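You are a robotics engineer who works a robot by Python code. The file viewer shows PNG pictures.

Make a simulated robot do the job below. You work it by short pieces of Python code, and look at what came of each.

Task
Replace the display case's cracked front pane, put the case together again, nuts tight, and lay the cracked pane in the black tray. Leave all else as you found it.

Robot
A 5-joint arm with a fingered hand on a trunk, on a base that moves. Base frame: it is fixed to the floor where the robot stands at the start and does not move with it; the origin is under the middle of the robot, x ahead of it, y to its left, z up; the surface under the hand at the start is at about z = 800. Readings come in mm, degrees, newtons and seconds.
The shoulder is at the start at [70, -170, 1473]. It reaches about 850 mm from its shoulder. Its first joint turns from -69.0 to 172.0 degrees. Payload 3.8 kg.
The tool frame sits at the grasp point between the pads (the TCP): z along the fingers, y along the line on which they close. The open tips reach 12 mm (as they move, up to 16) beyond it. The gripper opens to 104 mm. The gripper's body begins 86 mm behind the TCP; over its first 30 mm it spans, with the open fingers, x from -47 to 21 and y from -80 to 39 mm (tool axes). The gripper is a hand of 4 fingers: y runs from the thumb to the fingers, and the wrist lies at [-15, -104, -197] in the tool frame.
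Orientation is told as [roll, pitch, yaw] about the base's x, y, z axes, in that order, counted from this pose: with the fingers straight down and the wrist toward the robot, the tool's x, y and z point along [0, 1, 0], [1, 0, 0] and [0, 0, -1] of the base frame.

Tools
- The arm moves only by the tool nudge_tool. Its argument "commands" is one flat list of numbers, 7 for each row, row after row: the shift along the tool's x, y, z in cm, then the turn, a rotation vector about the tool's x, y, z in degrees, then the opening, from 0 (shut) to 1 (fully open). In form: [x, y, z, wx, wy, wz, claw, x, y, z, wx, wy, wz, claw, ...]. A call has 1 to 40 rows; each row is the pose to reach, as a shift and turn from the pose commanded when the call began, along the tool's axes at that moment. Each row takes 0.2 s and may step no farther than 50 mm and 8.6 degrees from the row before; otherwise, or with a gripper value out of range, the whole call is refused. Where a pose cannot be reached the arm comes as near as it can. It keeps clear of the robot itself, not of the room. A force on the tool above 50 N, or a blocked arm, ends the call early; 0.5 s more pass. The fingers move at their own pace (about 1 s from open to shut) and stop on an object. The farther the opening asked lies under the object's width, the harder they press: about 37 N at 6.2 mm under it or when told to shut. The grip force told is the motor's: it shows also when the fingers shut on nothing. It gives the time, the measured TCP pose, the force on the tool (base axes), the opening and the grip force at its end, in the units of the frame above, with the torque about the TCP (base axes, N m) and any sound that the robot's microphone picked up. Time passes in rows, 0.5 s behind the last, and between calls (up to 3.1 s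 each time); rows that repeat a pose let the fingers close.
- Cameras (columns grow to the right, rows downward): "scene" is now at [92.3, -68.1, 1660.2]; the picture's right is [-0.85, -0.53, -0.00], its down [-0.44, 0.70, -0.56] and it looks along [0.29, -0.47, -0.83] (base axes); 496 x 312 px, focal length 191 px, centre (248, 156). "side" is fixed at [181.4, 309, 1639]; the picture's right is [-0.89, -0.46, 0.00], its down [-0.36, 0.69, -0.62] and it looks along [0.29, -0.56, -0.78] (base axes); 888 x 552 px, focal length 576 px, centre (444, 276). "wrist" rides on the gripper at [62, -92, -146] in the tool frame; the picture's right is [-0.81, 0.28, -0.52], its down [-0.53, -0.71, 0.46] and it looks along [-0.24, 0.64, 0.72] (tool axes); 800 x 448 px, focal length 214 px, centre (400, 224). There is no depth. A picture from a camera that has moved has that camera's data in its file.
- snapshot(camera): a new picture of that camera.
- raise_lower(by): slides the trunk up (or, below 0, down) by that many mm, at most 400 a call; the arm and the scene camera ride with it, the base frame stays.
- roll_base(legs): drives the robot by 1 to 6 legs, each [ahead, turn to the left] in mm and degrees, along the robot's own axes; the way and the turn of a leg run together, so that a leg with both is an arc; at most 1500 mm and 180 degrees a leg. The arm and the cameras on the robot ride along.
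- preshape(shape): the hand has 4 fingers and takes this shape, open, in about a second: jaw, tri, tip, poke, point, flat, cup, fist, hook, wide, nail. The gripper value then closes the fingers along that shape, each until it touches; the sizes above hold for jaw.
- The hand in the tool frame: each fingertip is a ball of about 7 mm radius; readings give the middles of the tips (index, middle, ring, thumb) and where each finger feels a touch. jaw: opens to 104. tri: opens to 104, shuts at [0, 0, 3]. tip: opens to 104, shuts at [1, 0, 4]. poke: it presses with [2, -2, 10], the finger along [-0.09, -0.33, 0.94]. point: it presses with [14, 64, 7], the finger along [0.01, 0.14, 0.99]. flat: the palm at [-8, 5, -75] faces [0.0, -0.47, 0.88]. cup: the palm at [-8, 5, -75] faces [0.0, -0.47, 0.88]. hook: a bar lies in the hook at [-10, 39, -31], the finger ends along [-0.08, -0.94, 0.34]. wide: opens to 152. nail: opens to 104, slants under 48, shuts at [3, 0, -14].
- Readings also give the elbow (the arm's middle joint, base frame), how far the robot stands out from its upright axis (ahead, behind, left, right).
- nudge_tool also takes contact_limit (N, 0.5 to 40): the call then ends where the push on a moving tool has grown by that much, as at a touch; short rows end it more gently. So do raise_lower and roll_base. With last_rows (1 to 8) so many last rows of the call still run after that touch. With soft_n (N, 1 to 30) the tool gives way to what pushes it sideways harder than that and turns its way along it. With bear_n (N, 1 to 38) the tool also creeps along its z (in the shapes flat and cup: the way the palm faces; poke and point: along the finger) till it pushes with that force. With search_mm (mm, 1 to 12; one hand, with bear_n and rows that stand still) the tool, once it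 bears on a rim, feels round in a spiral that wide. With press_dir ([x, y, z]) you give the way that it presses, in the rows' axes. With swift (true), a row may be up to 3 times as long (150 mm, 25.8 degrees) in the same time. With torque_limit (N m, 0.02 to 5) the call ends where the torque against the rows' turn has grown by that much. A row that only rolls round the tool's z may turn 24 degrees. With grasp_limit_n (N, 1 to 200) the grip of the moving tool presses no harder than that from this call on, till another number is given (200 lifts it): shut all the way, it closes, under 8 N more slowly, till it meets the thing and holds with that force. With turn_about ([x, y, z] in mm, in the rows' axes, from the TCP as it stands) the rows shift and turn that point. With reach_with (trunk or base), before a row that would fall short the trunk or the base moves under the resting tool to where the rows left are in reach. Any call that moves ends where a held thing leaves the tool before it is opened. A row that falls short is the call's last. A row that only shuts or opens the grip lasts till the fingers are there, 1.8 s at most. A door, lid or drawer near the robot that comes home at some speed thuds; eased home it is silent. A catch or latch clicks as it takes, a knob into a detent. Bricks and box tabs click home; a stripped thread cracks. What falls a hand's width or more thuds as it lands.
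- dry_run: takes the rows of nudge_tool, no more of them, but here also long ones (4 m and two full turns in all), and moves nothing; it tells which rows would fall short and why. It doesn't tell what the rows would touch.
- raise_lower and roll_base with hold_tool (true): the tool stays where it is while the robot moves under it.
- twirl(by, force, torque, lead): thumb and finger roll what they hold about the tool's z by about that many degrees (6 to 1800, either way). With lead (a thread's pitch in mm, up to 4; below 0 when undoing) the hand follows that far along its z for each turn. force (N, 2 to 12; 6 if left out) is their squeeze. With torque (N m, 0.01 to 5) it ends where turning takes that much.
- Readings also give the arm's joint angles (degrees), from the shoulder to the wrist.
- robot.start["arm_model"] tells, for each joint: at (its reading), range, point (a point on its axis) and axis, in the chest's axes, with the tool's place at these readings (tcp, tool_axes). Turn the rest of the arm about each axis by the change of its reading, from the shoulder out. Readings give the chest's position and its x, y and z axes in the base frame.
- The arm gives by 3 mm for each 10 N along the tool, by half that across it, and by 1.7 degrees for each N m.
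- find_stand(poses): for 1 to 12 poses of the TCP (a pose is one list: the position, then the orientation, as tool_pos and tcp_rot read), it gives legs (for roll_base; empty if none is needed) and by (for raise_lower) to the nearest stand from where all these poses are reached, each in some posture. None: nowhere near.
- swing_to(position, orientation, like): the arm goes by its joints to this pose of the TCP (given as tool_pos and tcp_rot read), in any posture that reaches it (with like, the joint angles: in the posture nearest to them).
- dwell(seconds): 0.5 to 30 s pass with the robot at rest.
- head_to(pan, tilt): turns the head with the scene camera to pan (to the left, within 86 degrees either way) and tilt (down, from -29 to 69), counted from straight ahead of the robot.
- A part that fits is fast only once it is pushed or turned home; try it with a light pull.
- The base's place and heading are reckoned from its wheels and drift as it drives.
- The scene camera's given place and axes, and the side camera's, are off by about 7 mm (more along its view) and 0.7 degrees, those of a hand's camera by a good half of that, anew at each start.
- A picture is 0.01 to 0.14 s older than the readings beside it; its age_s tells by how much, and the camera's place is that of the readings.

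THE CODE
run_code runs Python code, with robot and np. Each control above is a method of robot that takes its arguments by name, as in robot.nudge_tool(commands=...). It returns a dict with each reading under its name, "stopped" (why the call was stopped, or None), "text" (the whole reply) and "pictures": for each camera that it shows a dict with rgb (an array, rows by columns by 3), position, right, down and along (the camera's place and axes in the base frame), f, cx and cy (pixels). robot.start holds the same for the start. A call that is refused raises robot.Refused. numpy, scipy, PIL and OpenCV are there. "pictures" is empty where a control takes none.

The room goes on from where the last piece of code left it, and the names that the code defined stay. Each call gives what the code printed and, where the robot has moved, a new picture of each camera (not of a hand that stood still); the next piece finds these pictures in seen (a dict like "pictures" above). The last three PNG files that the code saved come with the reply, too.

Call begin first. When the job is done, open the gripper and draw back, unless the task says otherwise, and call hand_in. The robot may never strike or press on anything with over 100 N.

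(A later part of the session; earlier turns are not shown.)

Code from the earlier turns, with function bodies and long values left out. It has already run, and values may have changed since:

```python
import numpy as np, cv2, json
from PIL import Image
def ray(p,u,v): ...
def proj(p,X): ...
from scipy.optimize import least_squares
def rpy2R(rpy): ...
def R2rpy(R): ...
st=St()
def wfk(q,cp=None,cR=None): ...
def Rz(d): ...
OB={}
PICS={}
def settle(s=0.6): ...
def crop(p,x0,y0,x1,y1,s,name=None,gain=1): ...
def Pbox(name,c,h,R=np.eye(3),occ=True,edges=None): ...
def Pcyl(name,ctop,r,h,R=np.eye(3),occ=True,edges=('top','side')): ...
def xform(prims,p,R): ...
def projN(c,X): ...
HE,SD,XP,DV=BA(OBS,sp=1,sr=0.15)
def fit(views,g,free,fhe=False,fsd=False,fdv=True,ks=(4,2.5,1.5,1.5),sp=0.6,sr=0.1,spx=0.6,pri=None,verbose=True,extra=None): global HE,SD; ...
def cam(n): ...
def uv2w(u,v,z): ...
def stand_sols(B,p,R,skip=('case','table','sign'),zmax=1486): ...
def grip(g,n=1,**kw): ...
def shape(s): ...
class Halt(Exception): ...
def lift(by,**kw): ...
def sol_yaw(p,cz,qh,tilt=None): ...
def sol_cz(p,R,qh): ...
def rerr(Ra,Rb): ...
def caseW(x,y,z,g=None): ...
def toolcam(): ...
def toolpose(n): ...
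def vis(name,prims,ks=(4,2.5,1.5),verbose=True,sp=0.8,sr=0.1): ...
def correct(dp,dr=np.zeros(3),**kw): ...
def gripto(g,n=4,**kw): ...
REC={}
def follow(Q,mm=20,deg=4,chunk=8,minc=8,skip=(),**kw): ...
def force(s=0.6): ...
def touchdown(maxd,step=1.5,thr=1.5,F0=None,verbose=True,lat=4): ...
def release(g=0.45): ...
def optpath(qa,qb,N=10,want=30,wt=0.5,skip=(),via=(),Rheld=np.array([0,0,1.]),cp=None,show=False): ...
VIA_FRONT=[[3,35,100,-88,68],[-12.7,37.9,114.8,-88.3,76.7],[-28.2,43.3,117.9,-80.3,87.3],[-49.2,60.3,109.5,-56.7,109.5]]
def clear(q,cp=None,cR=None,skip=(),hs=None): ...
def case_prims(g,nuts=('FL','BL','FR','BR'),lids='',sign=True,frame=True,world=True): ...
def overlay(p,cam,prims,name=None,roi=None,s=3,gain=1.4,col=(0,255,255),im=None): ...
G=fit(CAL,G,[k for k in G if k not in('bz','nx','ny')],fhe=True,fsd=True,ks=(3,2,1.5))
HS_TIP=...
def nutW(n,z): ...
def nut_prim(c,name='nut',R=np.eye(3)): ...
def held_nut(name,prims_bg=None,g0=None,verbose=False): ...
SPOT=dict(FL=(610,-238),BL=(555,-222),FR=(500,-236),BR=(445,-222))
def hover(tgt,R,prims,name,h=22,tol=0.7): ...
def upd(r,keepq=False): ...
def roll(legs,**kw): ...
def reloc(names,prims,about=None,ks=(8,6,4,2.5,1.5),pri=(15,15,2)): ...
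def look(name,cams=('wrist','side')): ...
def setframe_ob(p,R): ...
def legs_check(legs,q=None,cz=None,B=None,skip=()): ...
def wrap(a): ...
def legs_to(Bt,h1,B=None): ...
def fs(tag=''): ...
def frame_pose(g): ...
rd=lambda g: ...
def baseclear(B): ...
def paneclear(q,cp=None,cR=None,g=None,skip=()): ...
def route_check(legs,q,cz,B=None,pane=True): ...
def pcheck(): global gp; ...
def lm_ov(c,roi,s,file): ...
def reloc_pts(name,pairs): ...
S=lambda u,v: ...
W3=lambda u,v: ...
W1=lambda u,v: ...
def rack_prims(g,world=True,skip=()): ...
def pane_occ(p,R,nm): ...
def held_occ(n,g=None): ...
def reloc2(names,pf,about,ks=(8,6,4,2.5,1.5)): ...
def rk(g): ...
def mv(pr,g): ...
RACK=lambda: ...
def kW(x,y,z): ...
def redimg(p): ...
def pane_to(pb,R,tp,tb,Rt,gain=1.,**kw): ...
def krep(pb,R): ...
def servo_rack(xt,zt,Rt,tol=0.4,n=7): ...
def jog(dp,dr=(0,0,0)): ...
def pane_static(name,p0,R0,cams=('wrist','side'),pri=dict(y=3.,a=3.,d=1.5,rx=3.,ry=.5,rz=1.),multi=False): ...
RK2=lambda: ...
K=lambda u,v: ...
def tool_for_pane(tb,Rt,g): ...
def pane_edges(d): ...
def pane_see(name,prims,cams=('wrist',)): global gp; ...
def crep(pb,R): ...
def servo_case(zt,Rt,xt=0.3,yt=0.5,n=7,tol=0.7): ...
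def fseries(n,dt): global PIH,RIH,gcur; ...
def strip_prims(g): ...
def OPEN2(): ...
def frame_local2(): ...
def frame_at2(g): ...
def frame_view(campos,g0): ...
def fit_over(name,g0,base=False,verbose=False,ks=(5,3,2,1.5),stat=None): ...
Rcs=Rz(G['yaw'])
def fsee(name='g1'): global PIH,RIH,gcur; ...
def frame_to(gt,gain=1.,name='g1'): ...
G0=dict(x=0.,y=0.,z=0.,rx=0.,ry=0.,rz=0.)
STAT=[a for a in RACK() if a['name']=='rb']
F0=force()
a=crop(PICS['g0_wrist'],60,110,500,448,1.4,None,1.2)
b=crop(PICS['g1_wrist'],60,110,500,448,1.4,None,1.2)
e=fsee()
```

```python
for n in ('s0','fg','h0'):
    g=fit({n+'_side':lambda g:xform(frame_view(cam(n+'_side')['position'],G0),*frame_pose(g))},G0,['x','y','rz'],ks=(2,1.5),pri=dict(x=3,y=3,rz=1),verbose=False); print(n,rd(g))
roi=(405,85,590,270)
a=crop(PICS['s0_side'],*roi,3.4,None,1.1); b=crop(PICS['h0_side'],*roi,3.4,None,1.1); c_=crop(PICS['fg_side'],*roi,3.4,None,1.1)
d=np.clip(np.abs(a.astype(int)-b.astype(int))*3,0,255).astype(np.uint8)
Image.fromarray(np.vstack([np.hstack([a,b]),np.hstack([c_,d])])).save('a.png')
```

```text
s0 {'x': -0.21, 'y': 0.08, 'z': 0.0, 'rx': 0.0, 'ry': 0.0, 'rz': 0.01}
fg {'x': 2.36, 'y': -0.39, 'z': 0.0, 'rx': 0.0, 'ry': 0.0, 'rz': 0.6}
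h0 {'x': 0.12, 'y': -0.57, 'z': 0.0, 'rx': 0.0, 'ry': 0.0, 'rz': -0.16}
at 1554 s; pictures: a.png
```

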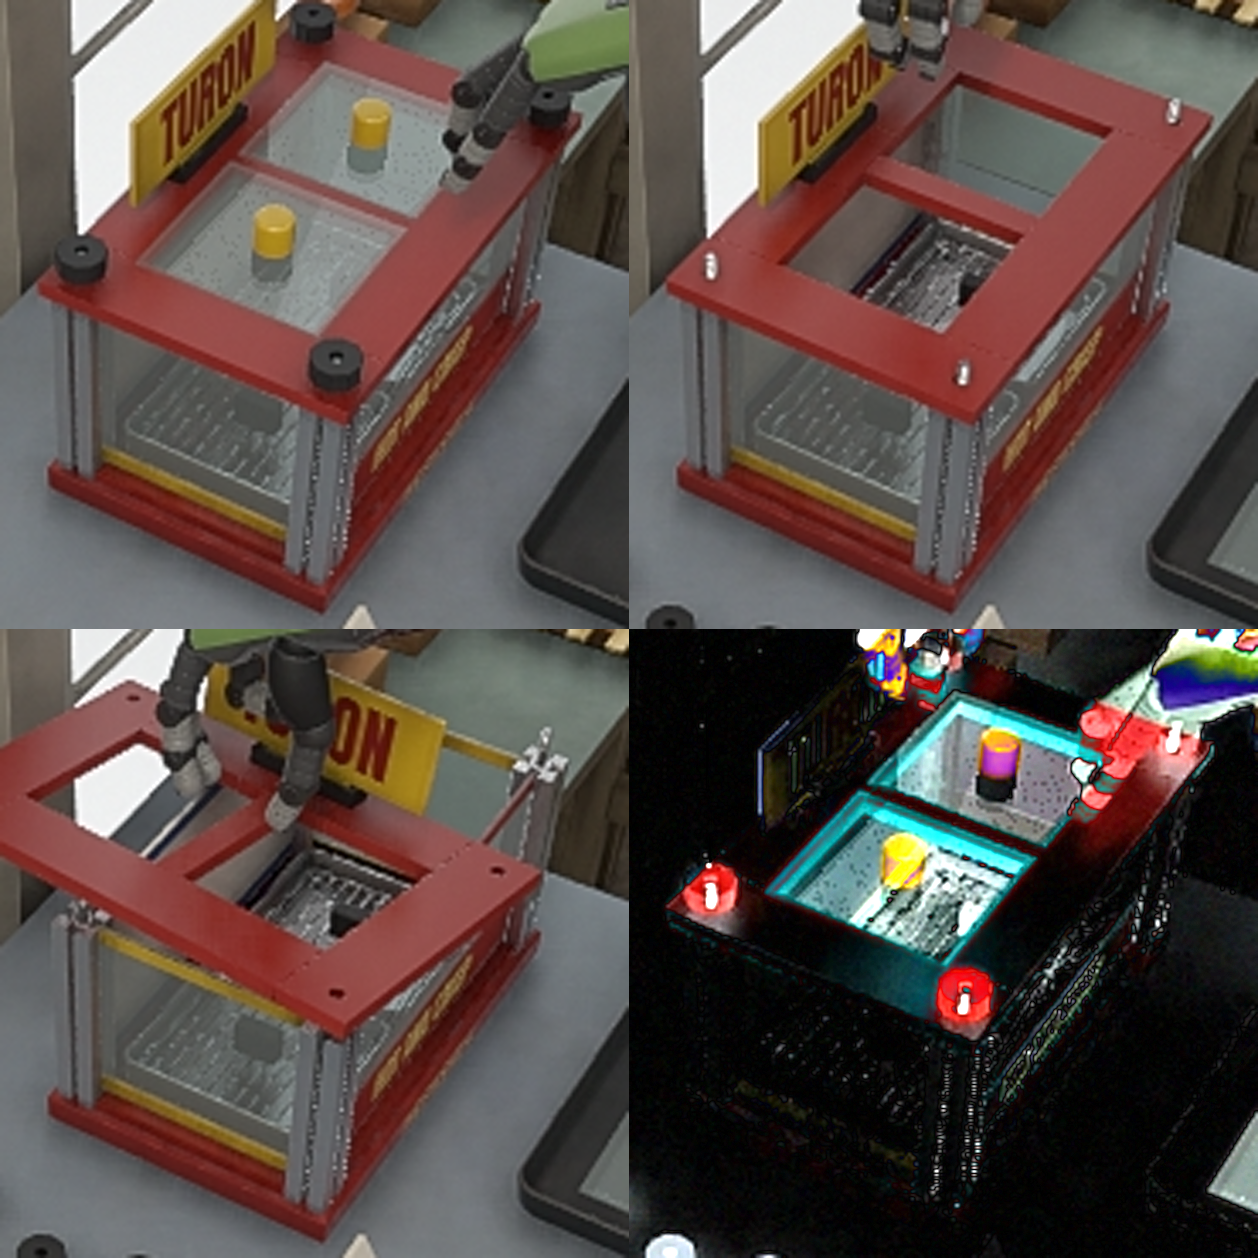

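```python
print({k:(type(v).__name__, len(v)) for k,v in REC.items()})
print(np.round(REC['pathBR']), VIA_FRONT)
lift(1450-st.cz); settle(); print(st.p)
for h1 in (-20,-30,-45,50):
    LG=legs_to((0,0,0),h1); legs_check(LG)
```

```text
{'lidL_grasp': ('dict', 3), 'lidL_park': ('dict', 3), 'lidR_grasp': ('dict', 3), 'lidR_path': ('list', 15), 'lidR_park': ('dict', 3), 'nutFL': ('dict', 3), 'pathBL': ('list', 12), 'nutBL': ('dict', 3), 'pathFR': ('list', 12), 'nutFR': ('dict', 3), 'pathBR': ('list', 12), 'nutBR': ('dict', 3), 'frame_grasp': ('dict', 4), 'frame_tray': ('dict', 4), 'oldpane_grasp': ('dict', 5), 'oldpane_rack': ('dict', 4), 'rack_stand': ('ndarray', 3), 'newpane_in': ('dict', 2)}
[[ -5.  23. 109. -67.  36.]
 [-11.  31. 110. -61.  46.]
 [-17.  40. 110. -53.  55.]
 [-23.  50. 108. -45.  64.]
 [-28.  60. 106. -36.  73.]
 [-34.  72. 102. -27.  82.]
 [-39.  83.  97. -17.  92.]
 [-43.  93.  90.  -8. 101.]
 [-47. 102.  82.   2. 110.]
 [-51. 111.  73.  10. 119.]
 [-56. 118.  63.  19. 127.]
 [-60. 124.  52.  27. 136.]] [[3, 35, 100, -88, 68], [-12.7, 37.9, 114.8, -88.3, 76.7], [-28.2, 43.3, 117.9, -80.3, 87.3], [-49.2, 60.3, 109.5, -56.7, 109.5]]
[ 499.04 -496.81 1146.4 ]
legs [[0.0, -33.6], [-270.3, 0.0], [0.0, 20.0], [264.3, 0.0]] end [0.0, 0.0, -0.0] arm 121 sign hand1 base 65 chest 159
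legs [[0.0, -43.6], [-184.9, 0.0], [0.0, 30.0], [170.4, 0.0]] end [0.0, 0.0, -0.0] arm 121 sign hand1 base 65 chest 148
legs [[0.0, -58.6], [-130.8, 0.0], [0.0, 45.0], [102.8, 0.0]] end [0.0, 0.0, 0.0] arm 121 sign hand1 base 65 chest 140
legs [[0.0, 36.4], [120.7, 0.0], [0.0, -50.0], [-67.3, 0.0]] end [0.0, 0.0, 0.0] arm -94 wall fore base -12 chest 78
at 1557 s; pictures: scene, wrist, side
```

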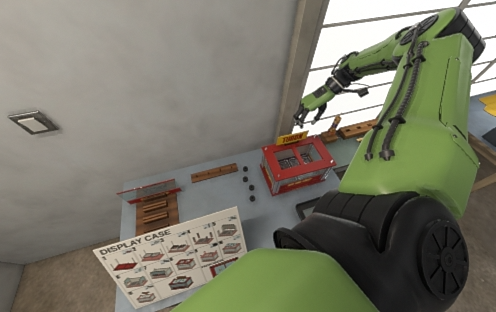

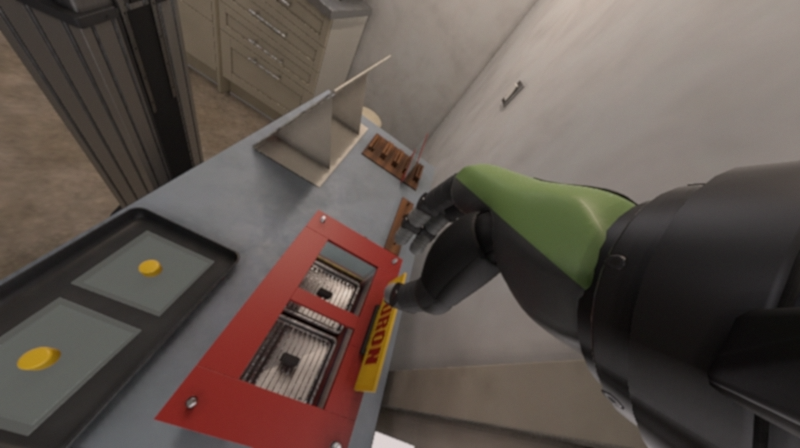

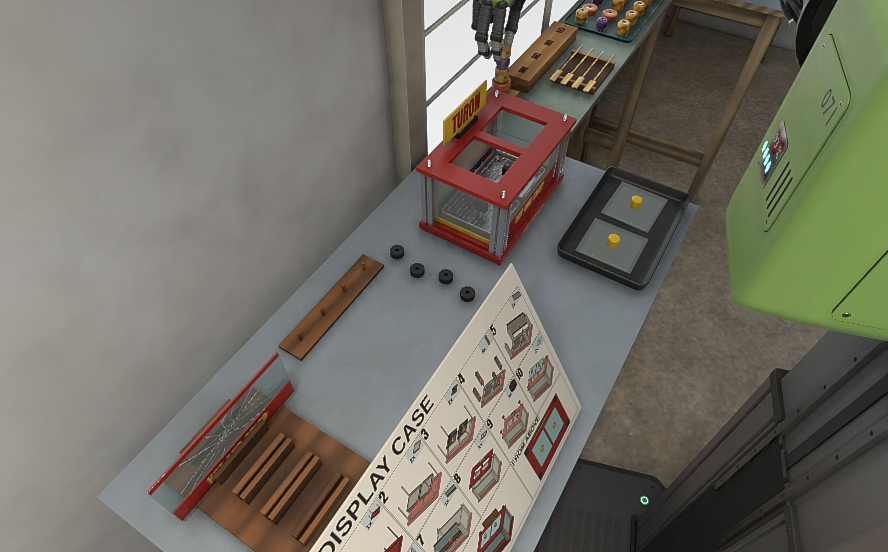

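```python
LG=legs_to((0,0,0),-20.); roll(LG[:2])
B_=st.B; e_=-B_[0]; roll([[0,wrap(-1.0-st.B[2])]])
print(legs_check([[-st.B[0],0]])); roll([[-st.B[0]-3,0]])
look('m0'); 
CP=lambda nuts=(),lids='':case_prims(G,nuts=nuts,lids=lids,sign=False)+[Pbox('signocc',caseW(77,0,999),[7,78,30],Rcs,edges=())]
overlay(PICS['m0_wrist'],cam('m0_wrist'),CP(),'a.png',(0,100,560,448),2);
```

```text
base [-263.3, 2.63, -20.72] odo [-260.3, 9.7, -22.2] clear 259
base [-262.09, 2.16, -0.77] odo [-258.7, 9.6, -2.0] clear 252
legs [[262.1, 0.0]] end [-0.0, -1.4, -0.8] arm 156 case hand2 base 65 chest 176
(155.5683075859021, 65, np.float64(175.63445023425217))
base [-6.7, -2.85, -1.17] odo [-5.7, -0.7, -2.4] clear 71
at 1567 s; pictures: scene, wrist, side, a.png
```

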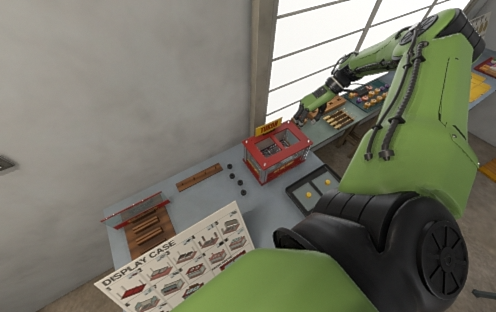

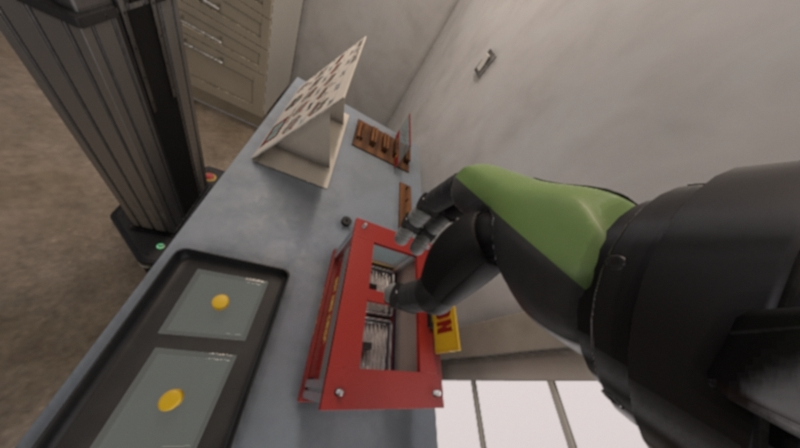

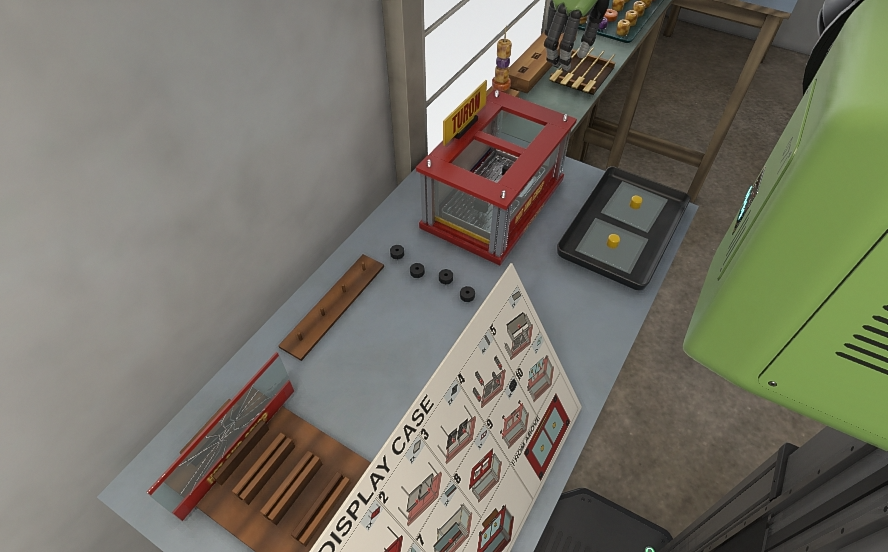

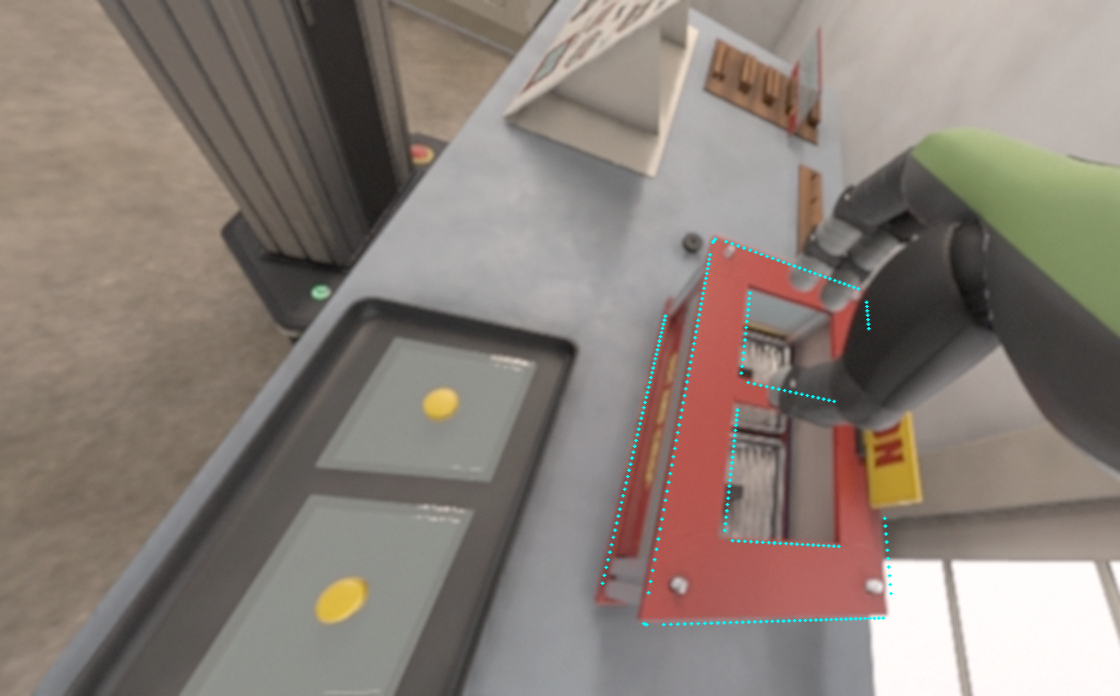

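```python
GF=dict(G0,x=0.25,y=-0.55,rz=-0.16)
def CPv(name,nuts=(),lids=''):
    fr=xform(frame_view(cam(name)['position'],GF),*frame_pose(GF))
    return fr+case_prims(G,nuts=nuts,lids=lids,sign=False,frame=False)
reloc(['m0_wrist'],CPv('m0_wrist')+STAT)
shape('tip'); st.hs=HS_TIP; gripto(0.37,3)
print([k for k in OB])
def nut_spot(n): return uv2w(*SPOT[n][:2],815.5)
def to_spot(n,via=(),N=10):
    y_,q_=sol_yaw(nut_spot(n),1288,REC['nut'+n]['q']); print(n,y_,q_,min(clear(q_,np.array([st.B[0],st.B[1],c]),skip=('table','pegs','nut'+n)) for c in range(1288,1487,10)))
    lift(1486.6-st.cz); follow(optpath(st.q,q_,N=N,wt=0.05,via=via)); settle(); return y_,q_
lift(1486.6-st.cz)
y_,q_=sol_yaw(nut_spot('BR'),1288,REC['nutBR']['q']); print(y_,q_)
Q=optpath(st.q,q_,N=12,wt=0.05,show=True)
```

```text
x=-2.49(0.60) y=2.41(0.56) th=0.12(0.10)
   m0_wrist 196 / 214 med 0.39 [0.0, -0.0, -0.34, -0.03, -0.07, -0.0]
base now [-3.2, -4.25, -1.29]
['table', 'case', 'sheet', 'sheetback', 'sheetbase', 'rack', 'pegs', 'tray', 'wall', 'skewer', 'lids', 'nutFL', 'nutBL', 'nutFR', 'nutBR', 'counter', 'fryer', 'oldpane', 'frame', 'sign']
-17.554560338751184 [ -8.02  13.35 115.84 -72.72  22.33]
path: rows 44 max tilt 24.6 clear 30.2 ('case', 'hand1') ends 191.5 76.2
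   [-52.79 107.26  69.68  58.34  53.72] [ 387.37 -515.15 1154.99] [-3.47 -5.31 63.46] 163 case hand1
   [-49.27 100.32  76.85  46.78  53.42] [ 389.16 -502.16 1129.71] [-7.19 -8.41 56.04] 136 case hand1
   [-45.87  92.75  83.59  35.03  52.76] [ 392.16 -487.17 1106.88] [-10.04 -11.85  48.03] 112 case hand1
   [-42.47  84.51  89.87  23.11  51.61] [ 396.13 -470.8  1086.89] [-11.89 -15.36  39.39] 91 case hand1
   [-38.95  75.68  95.66  11.04  49.87] [ 400.98 -453.16 1070.07] [-12.6  -18.58  30.14] 73 case hand1
   [-35.22  66.4  100.92  -1.13  47.51] [ 406.57 -434.05 1056.51] [-12.12 -21.04  20.43] 58 case hand1
   [-31.21  56.92 105.6  -13.31  44.52] [ 412.7  -412.97 1046.05] [-10.56 -22.23  10.64] 46 case hand1
   [-26.89  47.48 109.61 -25.44  40.93] [ 419.07 -389.31 1038.32] [ -8.3  -21.75   1.42] 38 case hand1
   [-22.28  38.3  112.79 -37.43  36.82] [ 425.15 -362.55 1032.42] [ -5.83 -19.35  -6.54] 33 case hand1
   [-17.55  29.49 114.83 -49.29  32.27] [ 428.77 -332.3  1025.28] [ -3.59 -14.71 -12.69] 34 case hand1
   [-12.8   21.16 115.7  -61.04  27.39] [ 429.27 -296.71 1017.26] [ -1.76  -8.01 -16.48] 53 case hand0
   [ -8.02  13.35 115.84 -72.72  22.33] [ 427.57 -254.05 1013.11] [ -0.01  -0.01 -17.56] 76 sheet hand8
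at 1572 s; pictures: scene, wrist, side
```

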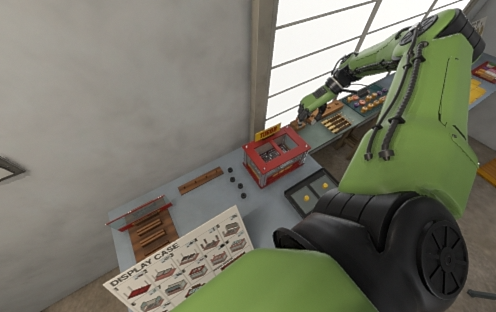

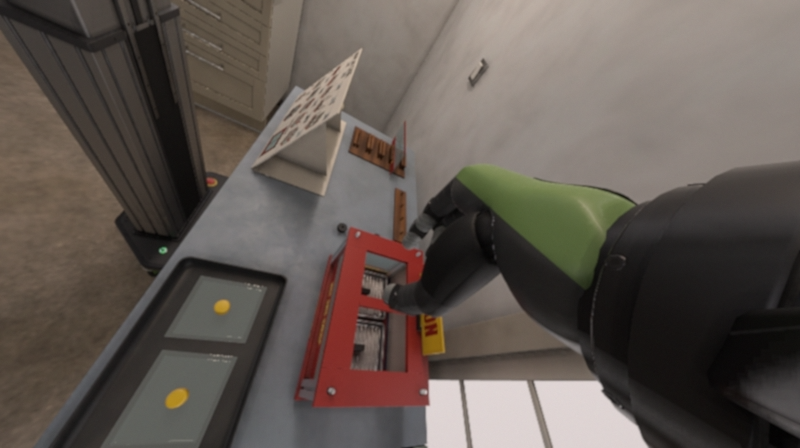

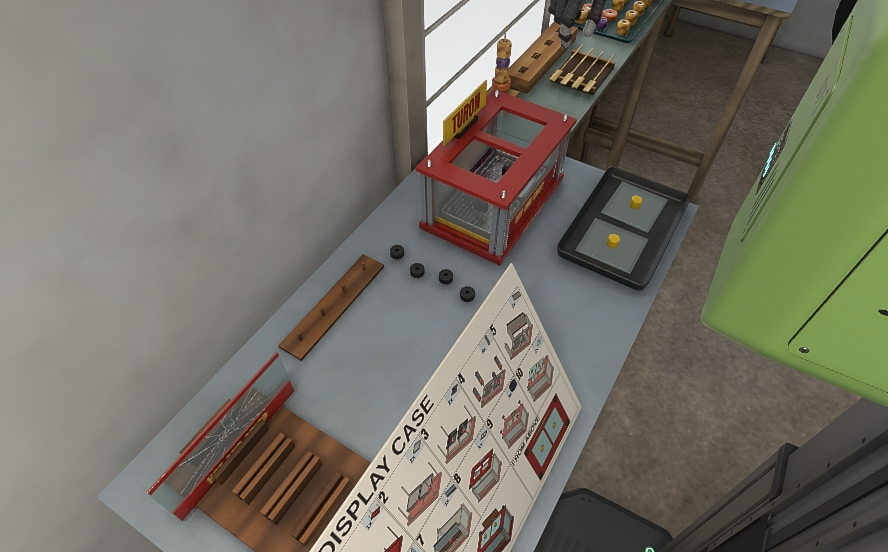

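```python
follow(Q,minc=22); settle()
print(min(clear(st.q,np.array([st.B[0],st.B[1],c]),skip=('table','pegs','nutBR')) for c in range(1288,1487,10)))
lift(1288+70-st.cz); settle(); look('t0')
lift(-42); settle(); look('t1')
NT={}
for n in SPOT: p=REC['nut'+n]['pose'][0]; NT['x'+n]=p[0]; NT['y'+n]=p[1]
NT['z']=817.
def tnuts(g,ns): return sum([nut_prim([g['x'+n],g['y'+n],g['z']],'tn'+n) for n in ns],[])
NT=fit({'t0_wrist':lambda g:tnuts(g,SPOT)+CPv('t0_wrist'),'t1_wrist':lambda g:tnuts(g,SPOT)+CPv('t1_wrist'),'m0_side':lambda g:tnuts(g,SPOT)},NT,list(NT),ks=(4,3,2,1.5),pri={k:3 for k in NT})
overlay(PICS['t1_wrist'],cam('t1_wrist'),tnuts(NT,SPOT)+CPv('t1_wrist'),'a.png',(250,150,600,448),3.4);
```

```text
(5.21587154379759, 'nutFR', 'hand0')
xFL=591.91(0.40) yFL=-284.42(0.40) xBL=535.65(0.33) yBL=-262.68(0.37) xFR=481.36(0.27) yFR=-274.66(0.39) xBR=428.22(0.20) yBR=-257.27(0.36) z=815.75(0.47)
   t0_wrist 172 / 201 med 0.28 [0.18, 0.54, -0.29, 0.04, 0.02, 0.01]
   t1_wrist 177 / 190 med 0.21 [-0.25, 0.52, -0.18, -0.05, 0.06, 0.08]
   m0_side 142 / 150 med 0.13
at 1587 s; pictures: scene, wrist, side, a.png
```

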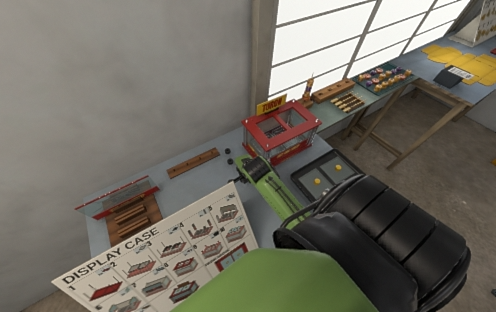

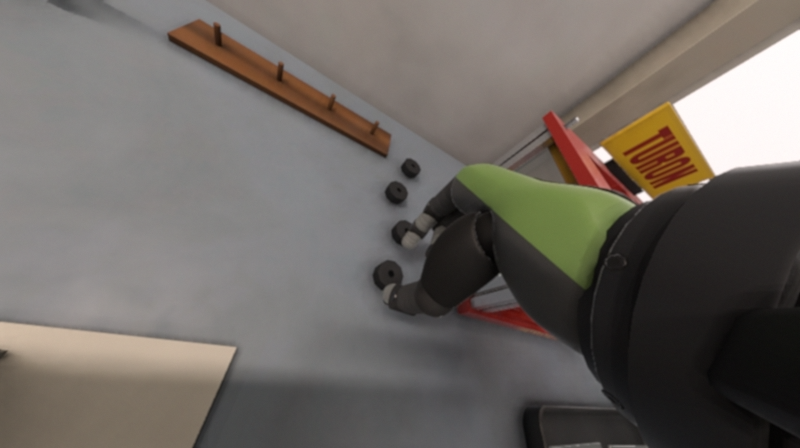

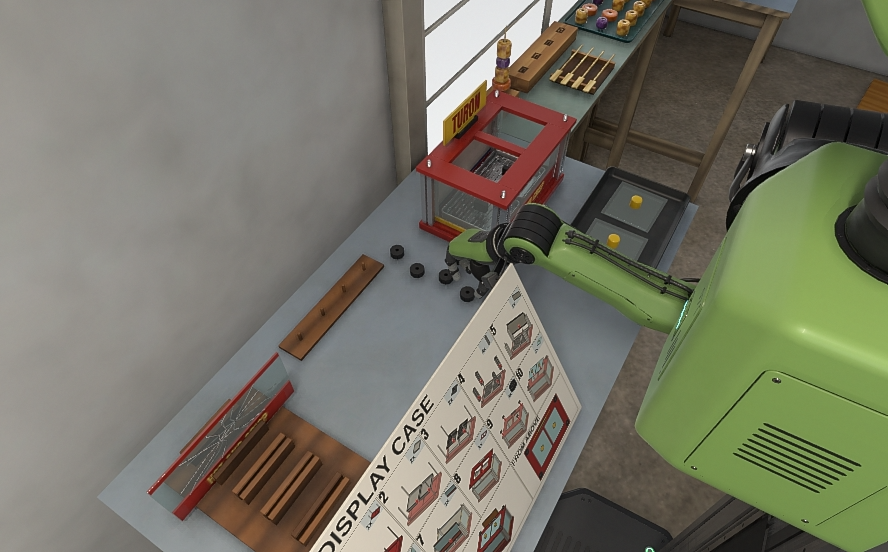

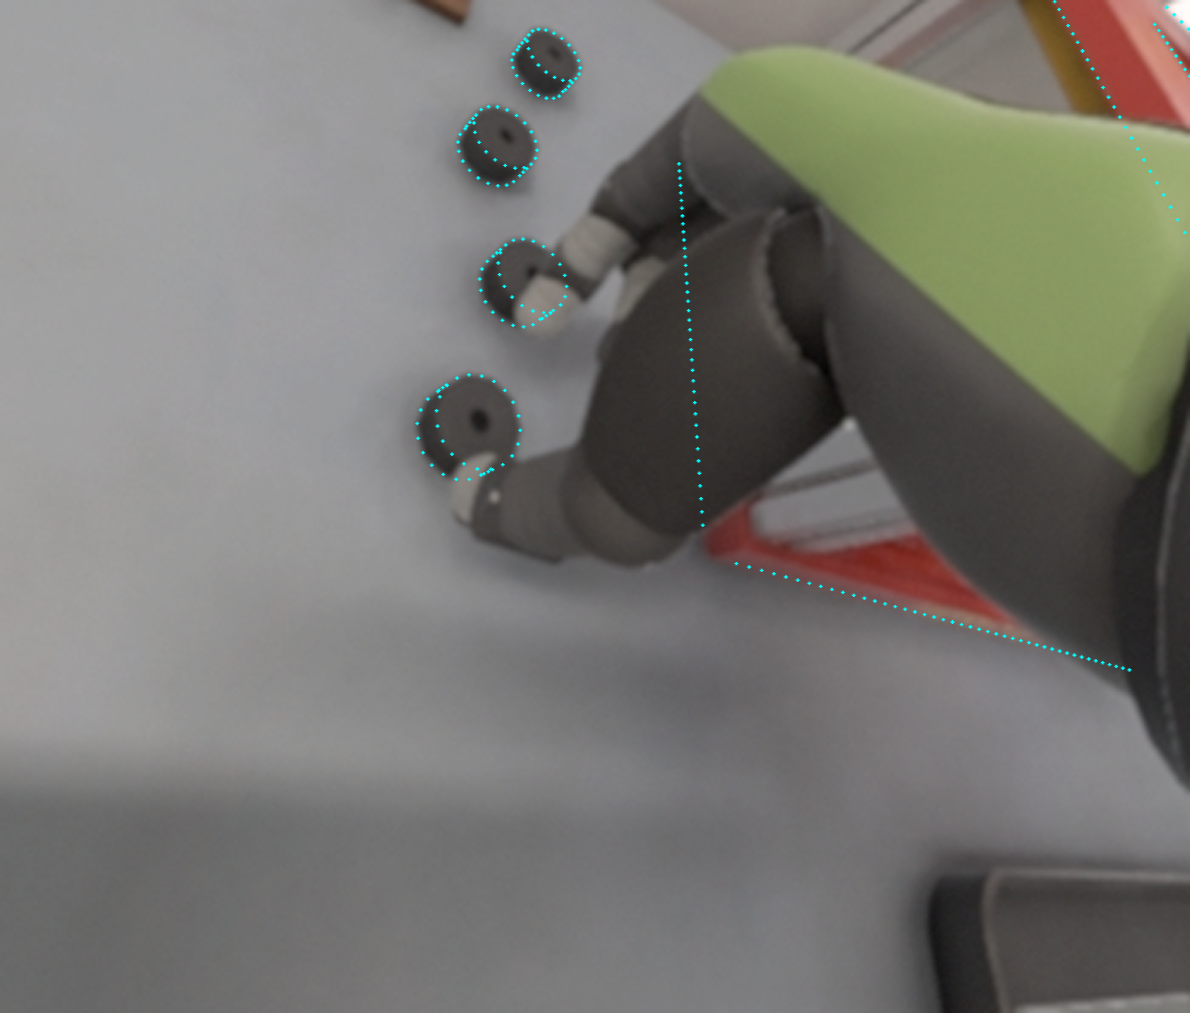

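```python
def pick_nut(n,rest):
    c=np.array([NT['x'+n],NT['y'+n],NT['z']]); R=wfk(st.q)[1]; yaw=R2rpy(R)[2]; R=rpy2R([0,0,yaw])
    tgt=c-R@[0.8,0.3,-2.0]
    look('t2'); pr=tnuts(NT,rest)+CPv('t2_wrist')
    pv,Rv=hover(tgt,R,pr,'t2',h=20,tol=0.6)
    r=lift(-(pv-tgt)[2],contact_limit=2); settle()
    if r['stopped']: raise Halt('touch')
    pv,Rv=vis('t3',pr,verbose=False); e=tgt-pv; print('at nut',e,rerr(R,Rv))
    if np.hypot(e[0],e[1])>0.9: jog(e*[.8,.8,0])
    if abs(e[2])>0.8: lift(e[2]*.8)
    gripto(0.33,2,grasp_limit_n=8); grip(0,grasp_limit_n=8); upd(robot.dwell(seconds=0.8),True); fs()
    lift(4); lift(26); settle(); fs(); OB.pop('nut'+n,None)
    if st.r['width']<15: raise Halt('no nut')
    look('t4'); g,pr_=held_nut('t4_wrist',verbose=True)
    overlay(PICS['_tool'],toolcam(),pr_,'a.png',(350,215,460,325),9,gain=1.8)
    return g
gN=pick_nut('BR',list(SPOT))
```

```text
err [  0.6   -3.69 -37.65] [ 0.07 -0.03 -0.  ] med 0.21 n 178
err [ -0.97  -0.08 -37.46] [ 0.11 -0.05 -0.01] med 0.23 n 185
err [  0.33  -0.2  -37.12] [ 0.08 -0.03 -0.03] med 0.24 n 184
at nut [ 0.43  0.16 -0.26] [ 0.11 -0.02 -0.07]
 t 1598.5 z 813.7 F [0.15, 0.04, 0.24] M [0.04, -0.01, -0.03] w 19.9 gf 8.4 tips [[0.4, 17.3, 4.0], [-7.6, -3.1, -57.3], [-24.7, -4.7, -64.8], [-0.5, -19.0, 2.8]] ['touch: [[0.3, 12.9, 3.8], -, -, [-0.3, -13.1, 3.9]]']
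 t 1600.7 z 843.4 F [0.19, 0.05, 0.36] M [0.0, 0.02, 0.01] w 19.9 gf 8.6 tips [[0.4, 17.3, 4.0], [-7.6, -3.1, -57.3], [-24.7, -4.7, -64.8], [-0.5, -19.0, 2.8]] ['touch: [[-0.5, 12.9, 4.0], -, -, [-0.9, -12.4, 3.5]]']
x=0.97(0.44) y=0.70(0.69) z=-1.86(1.05) rx=-0.11(1.64) ry=1.20(1.82)
   _tool 14 / 16 med 0.11
at 1601 s; pictures: scene, wrist, side, a.png
```

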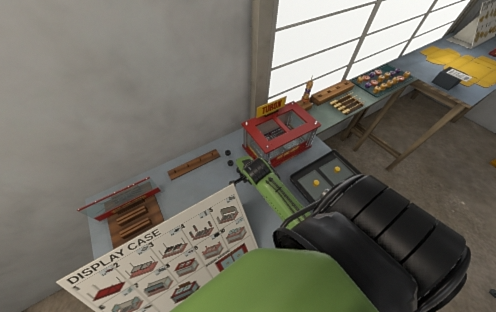

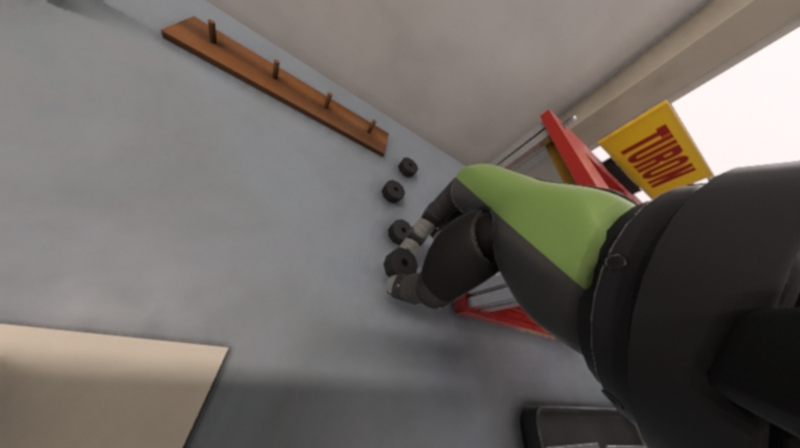

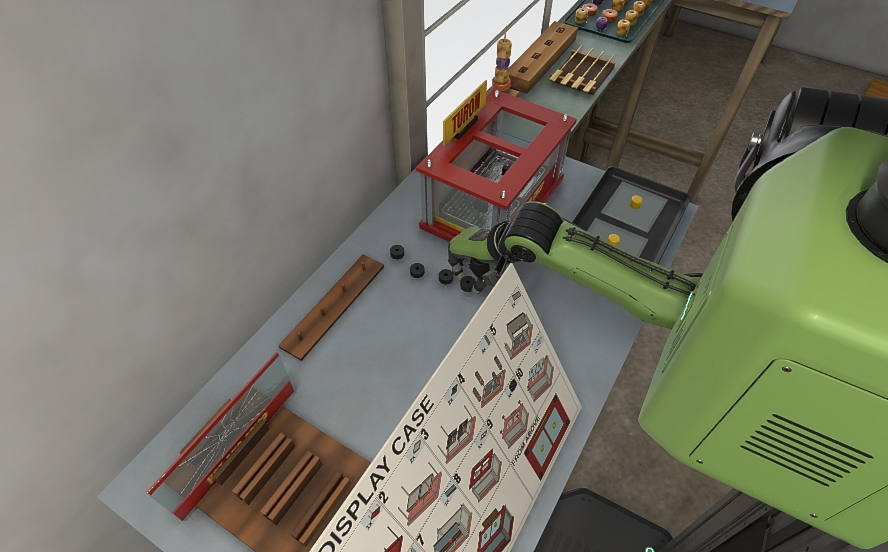

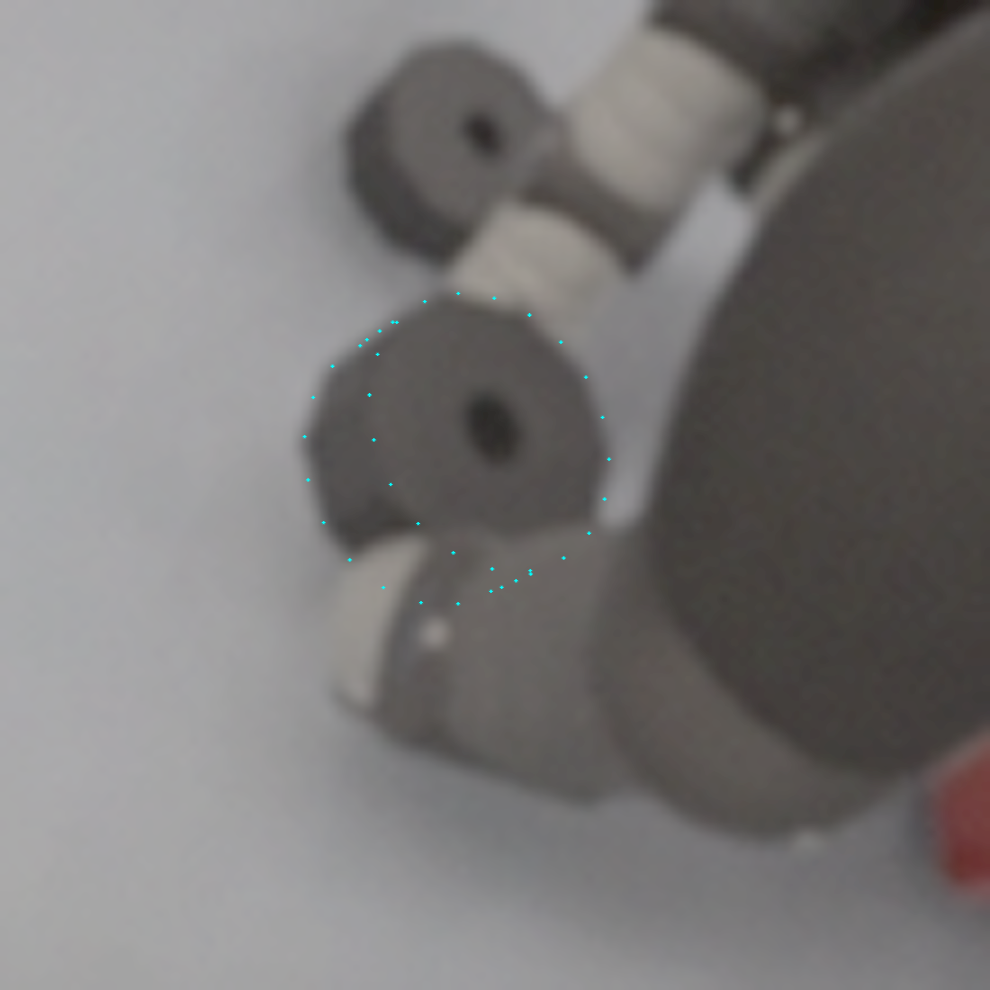

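```python
QN={'BR':[-60,124,52,27,136],'FR':[-55,103,80,5,108],'BL':[-53,115,70,20,115],'FL':None}
YN={'BR':-15,'FR':-4,'BL':2,'FL':-44}
for n in YN: print(n,[(o[0],o[1],round(o[2][0]),o[2][1],o[3]) for o in stand_sols(st.B,nutW(n,976),rpy2R([0,0,YN[n]]),skip=('case','frame'))])
def to_rod(n,N=12,via=()):
    R=rpy2R([0,0,YN[n]]); cz,q=sol_cz(nutW(n,976),R,QN[n]); print(n,cz,q)
    lift(1486.6-st.cz); Q=optpath(st.q,q,N=N,wt=0.1,via=via); follow(Q,minc=20); settle(); fs()
    if st.r['width']<15: raise Halt('no nut')
    print('descent',min(clear(q,np.array([st.B[0],st.B[1],c]),skip=('case','frame')) for c in np.arange(cz,1487,10)))
    lift(min(cz+41,1486.6)-st.cz); settle(); return R
RN=to_rod('BR')
def rod_prims(ns): return sum([[Pcyl('rod'+n,nutW(n,971.5),3,9.,edges=('side',)),Pcyl('tip'+n,nutW(n,972.8),2.2,1.,edges=('top',))] for n in ns],[])
def tool_vis(name,nuts=(),lids=''):
    look(name); n=name+'_wrist'; pr=CPv(n,nuts,lids)
    fit({n:lambda g:pr},{},[],ks=(4,2.5,1.5),sp=.8,sr=.1,verbose=False); return toolpose(n)
pv,Rv=tool_vis('u0'); print(pv,nutW('BR',0),DV['u0_wrist'],len(st.E['u0_wrist']),np.median(np.abs(st.E['u0_wrist'])))
overlay(PICS['u0_wrist'],cam('u0_wrist'),CPv('u0_wrist')+rod_prims(YN),'b.png',(0,80,560,448),2.2);
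overlay(PICS['u0_wrist'],cam('u0_wrist'),rod_prims(YN),'a.png',(340,225,450,335),9,gain=1.6);
```

```text
BR [(1219, [-60, 126, 53, 27, 138], 25, 'sign', 71)]
FR [(1356, [-53, 101, 73, 16, 103], 97, 'sign', 135)]
BL [(1245, [-51, 142, 95, -2, 139], 6, 'sign', 83)]
FL [(1432, [-7, 29, 113, -81, 53], 99, 'sign', 171)]
BR 1219.3092382018249 [-59.88 126.36  52.73  27.07 137.82]
path: rows 42 max tilt 15.2 clear 30.0 ('case', 'hand0') ends 63.7 84.9
 t 1612.5 z 1241.4 F [0.04, 0.1, 0.18] M [-0.01, 0.01, 0.02] w 21.5 gf 7.9 tips [[0.3, 15.9, 3.8], [-8.4, -2.7, -59.3], [-25.5, -4.6, -65.9], [-0.1, -18.8, 2.7]] ['touch: [[-0.3, 13.5, 3.6], -, -, [-0.2, -14.5, 1.8]]']
descent (25.47818119601061, 'sign', 'hand4')
[ 551.58 -626.86 1015.8 ] [ 551.28 -626.88    0.  ] [ 0.31  0.98 -0.49 -0.02 -0.07  0.13] 159 0.39171702625135685
at 1616 s; pictures: scene, wrist, side, b.png, a.png
```

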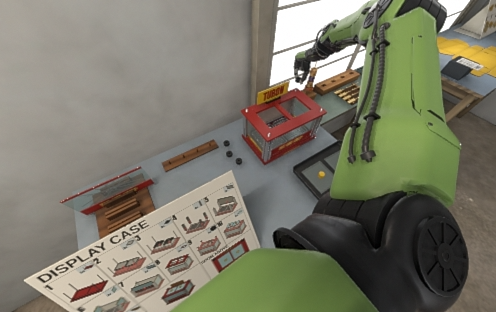

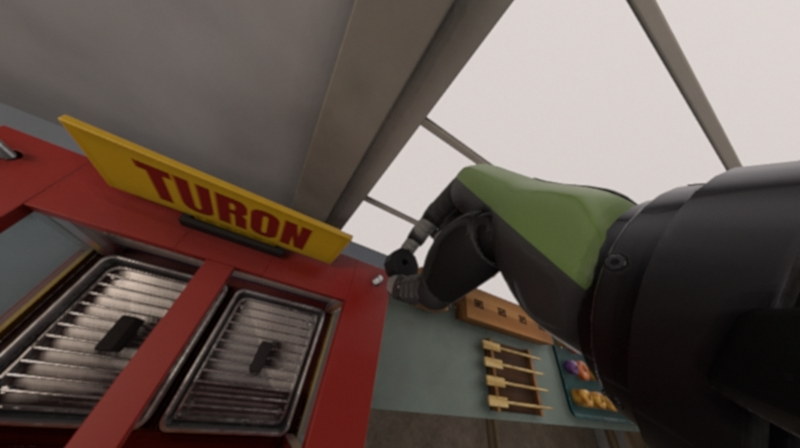

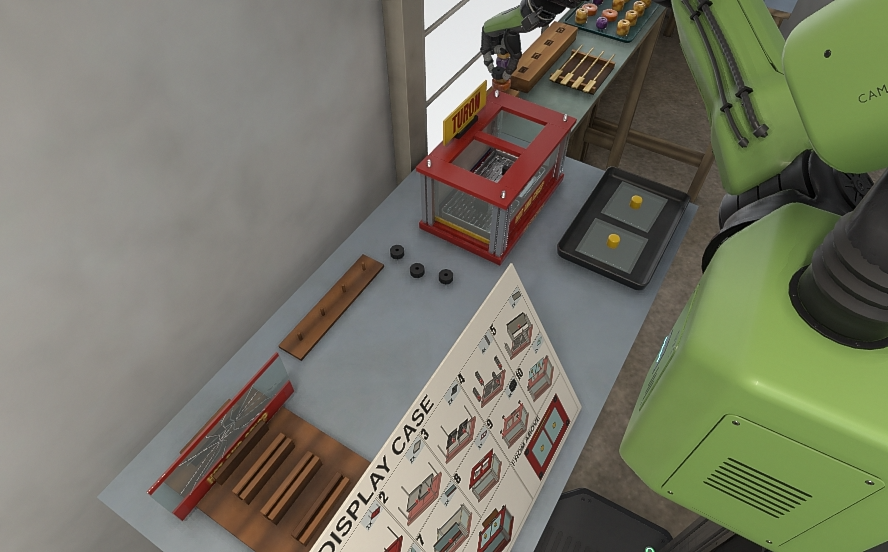

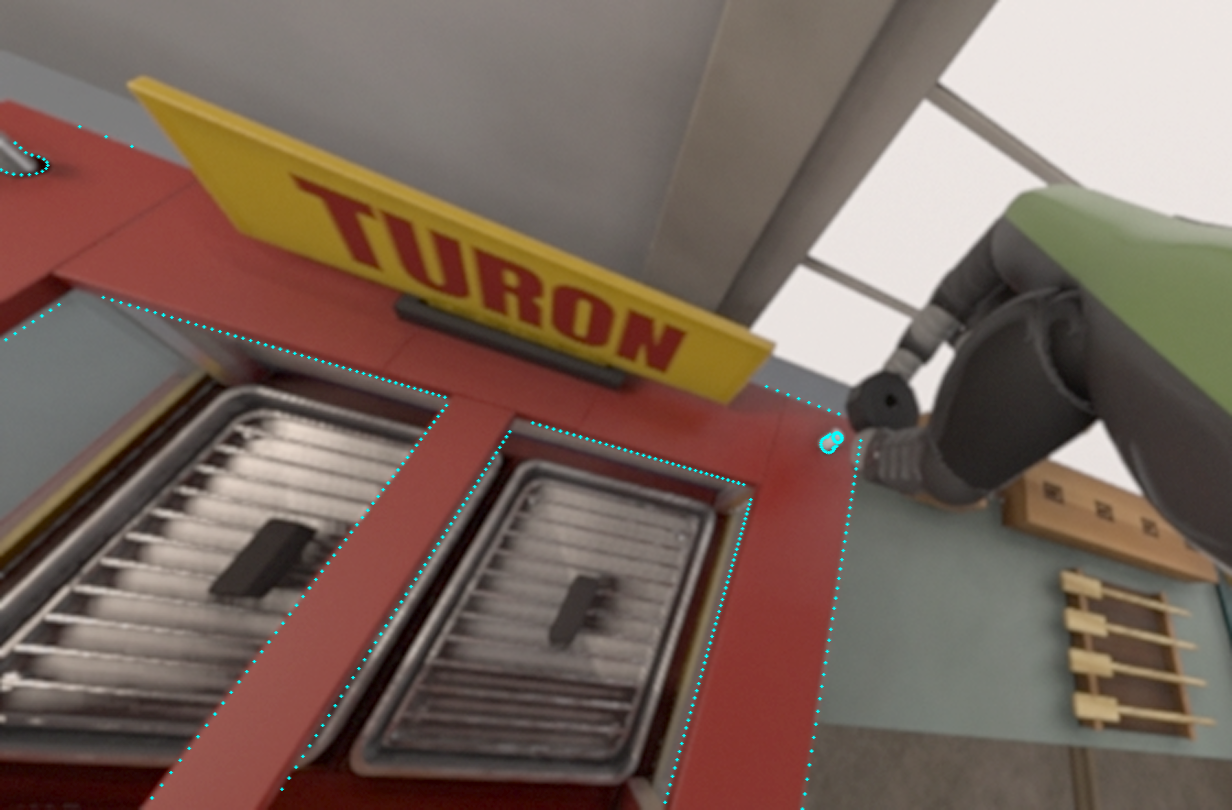

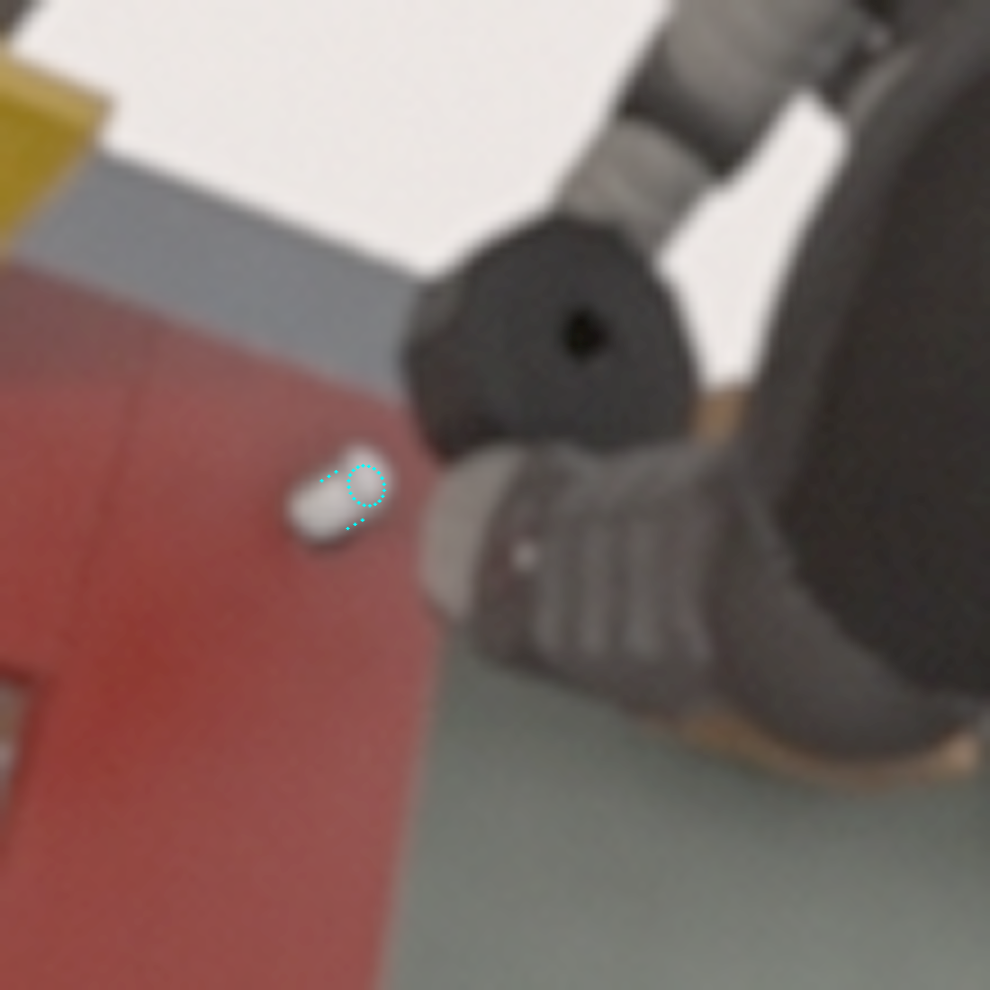

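```python
def rod_meas(name,n,show=None):
    P=PICS[name+'_wrist']; c=cam(name+'_wrist'); a=P['rgb'].astype(float); th=np.arange(24)*np.pi/12; ci=np.c_[np.cos(th),np.sin(th),0*th]
    def hull(d):
        X=np.vstack([nutW(n,z)+[d[0],d[1],0]+ci*r for z,r in((G['zt']+.2,3.3),(972,3.),(972.8,2.2))]); return cv2.convexHull(projN(c,X)[0].astype(np.float32))
    def cen(h): m=cv2.moments(h); return np.array([m['m10'],m['m01']])/m['m00'],m['m00']
    d=np.zeros(2); f=(a[...,0]-a[...,1])/(a[...,0]+25)
    for it in range(3):
        h=hull(d); m=np.zeros(a.shape[:2],np.uint8); cv2.fillConvexPoly(m,np.round((h-.5)*16).astype(np.int32),1,shift=4)
        m1=cv2.dilate(m,np.ones((5,5),np.uint8))>0; m2=(cv2.dilate(m,np.ones((7,7),np.uint8))>0)&~m1; bg=np.median(f[m2])
        w=np.clip((0.85*bg-f)/(0.6*bg),0,1)*m1; yy,xx=np.nonzero(w); u=np.array([(w[yy,xx]*(xx+.5)).sum(),(w[yy,xx]*(yy+.5)).sum()])/w.sum()
        d=least_squares(lambda d:cen(hull(d))[0]-u,d,diff_step=None,x_scale=1.,jac='3-point' if 0 else (lambda d:np.c_[cen(hull(d+[.5,0]))[0]-cen(hull(d-[.5,0]))[0],cen(hull(d+[0,.5]))[0]-cen(hull(d-[0,.5]))[0]])).x
    return d,w.sum()/cen(hull(d))[1],(f[m2]<0.6*bg).mean()
def nut_meas(name,z=-1.8):
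    P=PICS[name+'_wrist']; tc=toolcam(); a=P['rgb'].astype(float).mean(2); u=proj(tc,np.array([.8,.5,z]))
    for it in range(3):
        yy,xx=np.mgrid[int(u[1])-8:int(u[1])+9,int(u[0])-8:int(u[0])+9]; r=np.hypot(xx+.5-u[0],yy+.5-u[1]); I=a[yy,xx]; bg=np.median(I[(r>5)&(r<7.5)]); lo=I[r<5].min()
        w=np.clip((bg-I)/(bg-lo)-.2,0,.6)*(r<5.5); u=np.array([(w*(xx+.5)).sum(),(w*(yy+.5)).sum()])/w.sum()
    o,d=ray(tc,*u); return o+d*(z-o[2])/d[2]
print(rod_meas('u0','BR'),nut_meas('u0'),nut_meas('t4'))
g,_=held_nut('u0_wrist',verbose=True)
def align_nut(n,R,nuts=(),n_it=4,tol=0.35,z=-1.8):
    for i in range(n_it):
        pv,Rv=tool_vis('u1',nuts); d,cov,bad=rod_meas('u1',n); pn_=nut_meas('u1',z)
        e=(nutW(n,0)+[d[0],d[1],0]-(pv+Rv@(pn_+[0,0,16])))*[1,1,0]; er=rerr(R,Rv)
        print('rod',d,'cov %.2f bad %.2f'%(cov,bad),'nut',pn_,'err',e,'rot',er,'z %.1f'%pv[2])
        if np.hypot(e[0],e[1])<tol or i==n_it-1: return pv,Rv,e,d,pn_
        correct(e*.85,er*[1,1,0]*(np.abs(er[:2]).max()>.5)); settle()
pv,Rv,e,dR,pN=align_nut('BR',RN)
```

```text
(array([ 0.59, -0.09]), np.float64(1.3426112361775218), np.float64(0.0)) [ 0.99  1.11 -1.8 ] [ 0.98  0.62 -1.8 ]
x=0.29(0.46) y=0.65(0.69) z=-1.80(1.08) rx=0.16(1.62) ry=0.13(2.13)
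   _tool 13 / 15 med 0.13 
rod [ 0.6  -0.09] cov 1.35 bad 0.00 nut [ 0.98  1.1  -1.8 ] err [-1.1  -0.73 -0.  ] rot [ 0.18  0.23 -0.21] z 1015.7
rod [0.4  0.02] cov 1.37 bad 0.00 nut [ 0.93  1.11 -1.8 ] err [-1.27 -0.52 -0.  ] rot [ 0.28  0.18 -0.14] z 1015.0
rod [ 0.54 -0.03] cov 1.38 bad 0.00 nut [ 0.97  1.07 -1.8 ] err [-0.65 -0.35 -0.  ] rot [ 0.25  0.19 -0.21] z 1015.7
rod [ 0.55 -0.21] cov 1.33 bad 0.00 nut [ 1.37  0.99 -1.8 ] err [ 0.74 -0.74 -0.  ] rot [ 0.08  0.19 -0.26] z 1016.6
at 1621 s; pictures: scene, wrist, side
```

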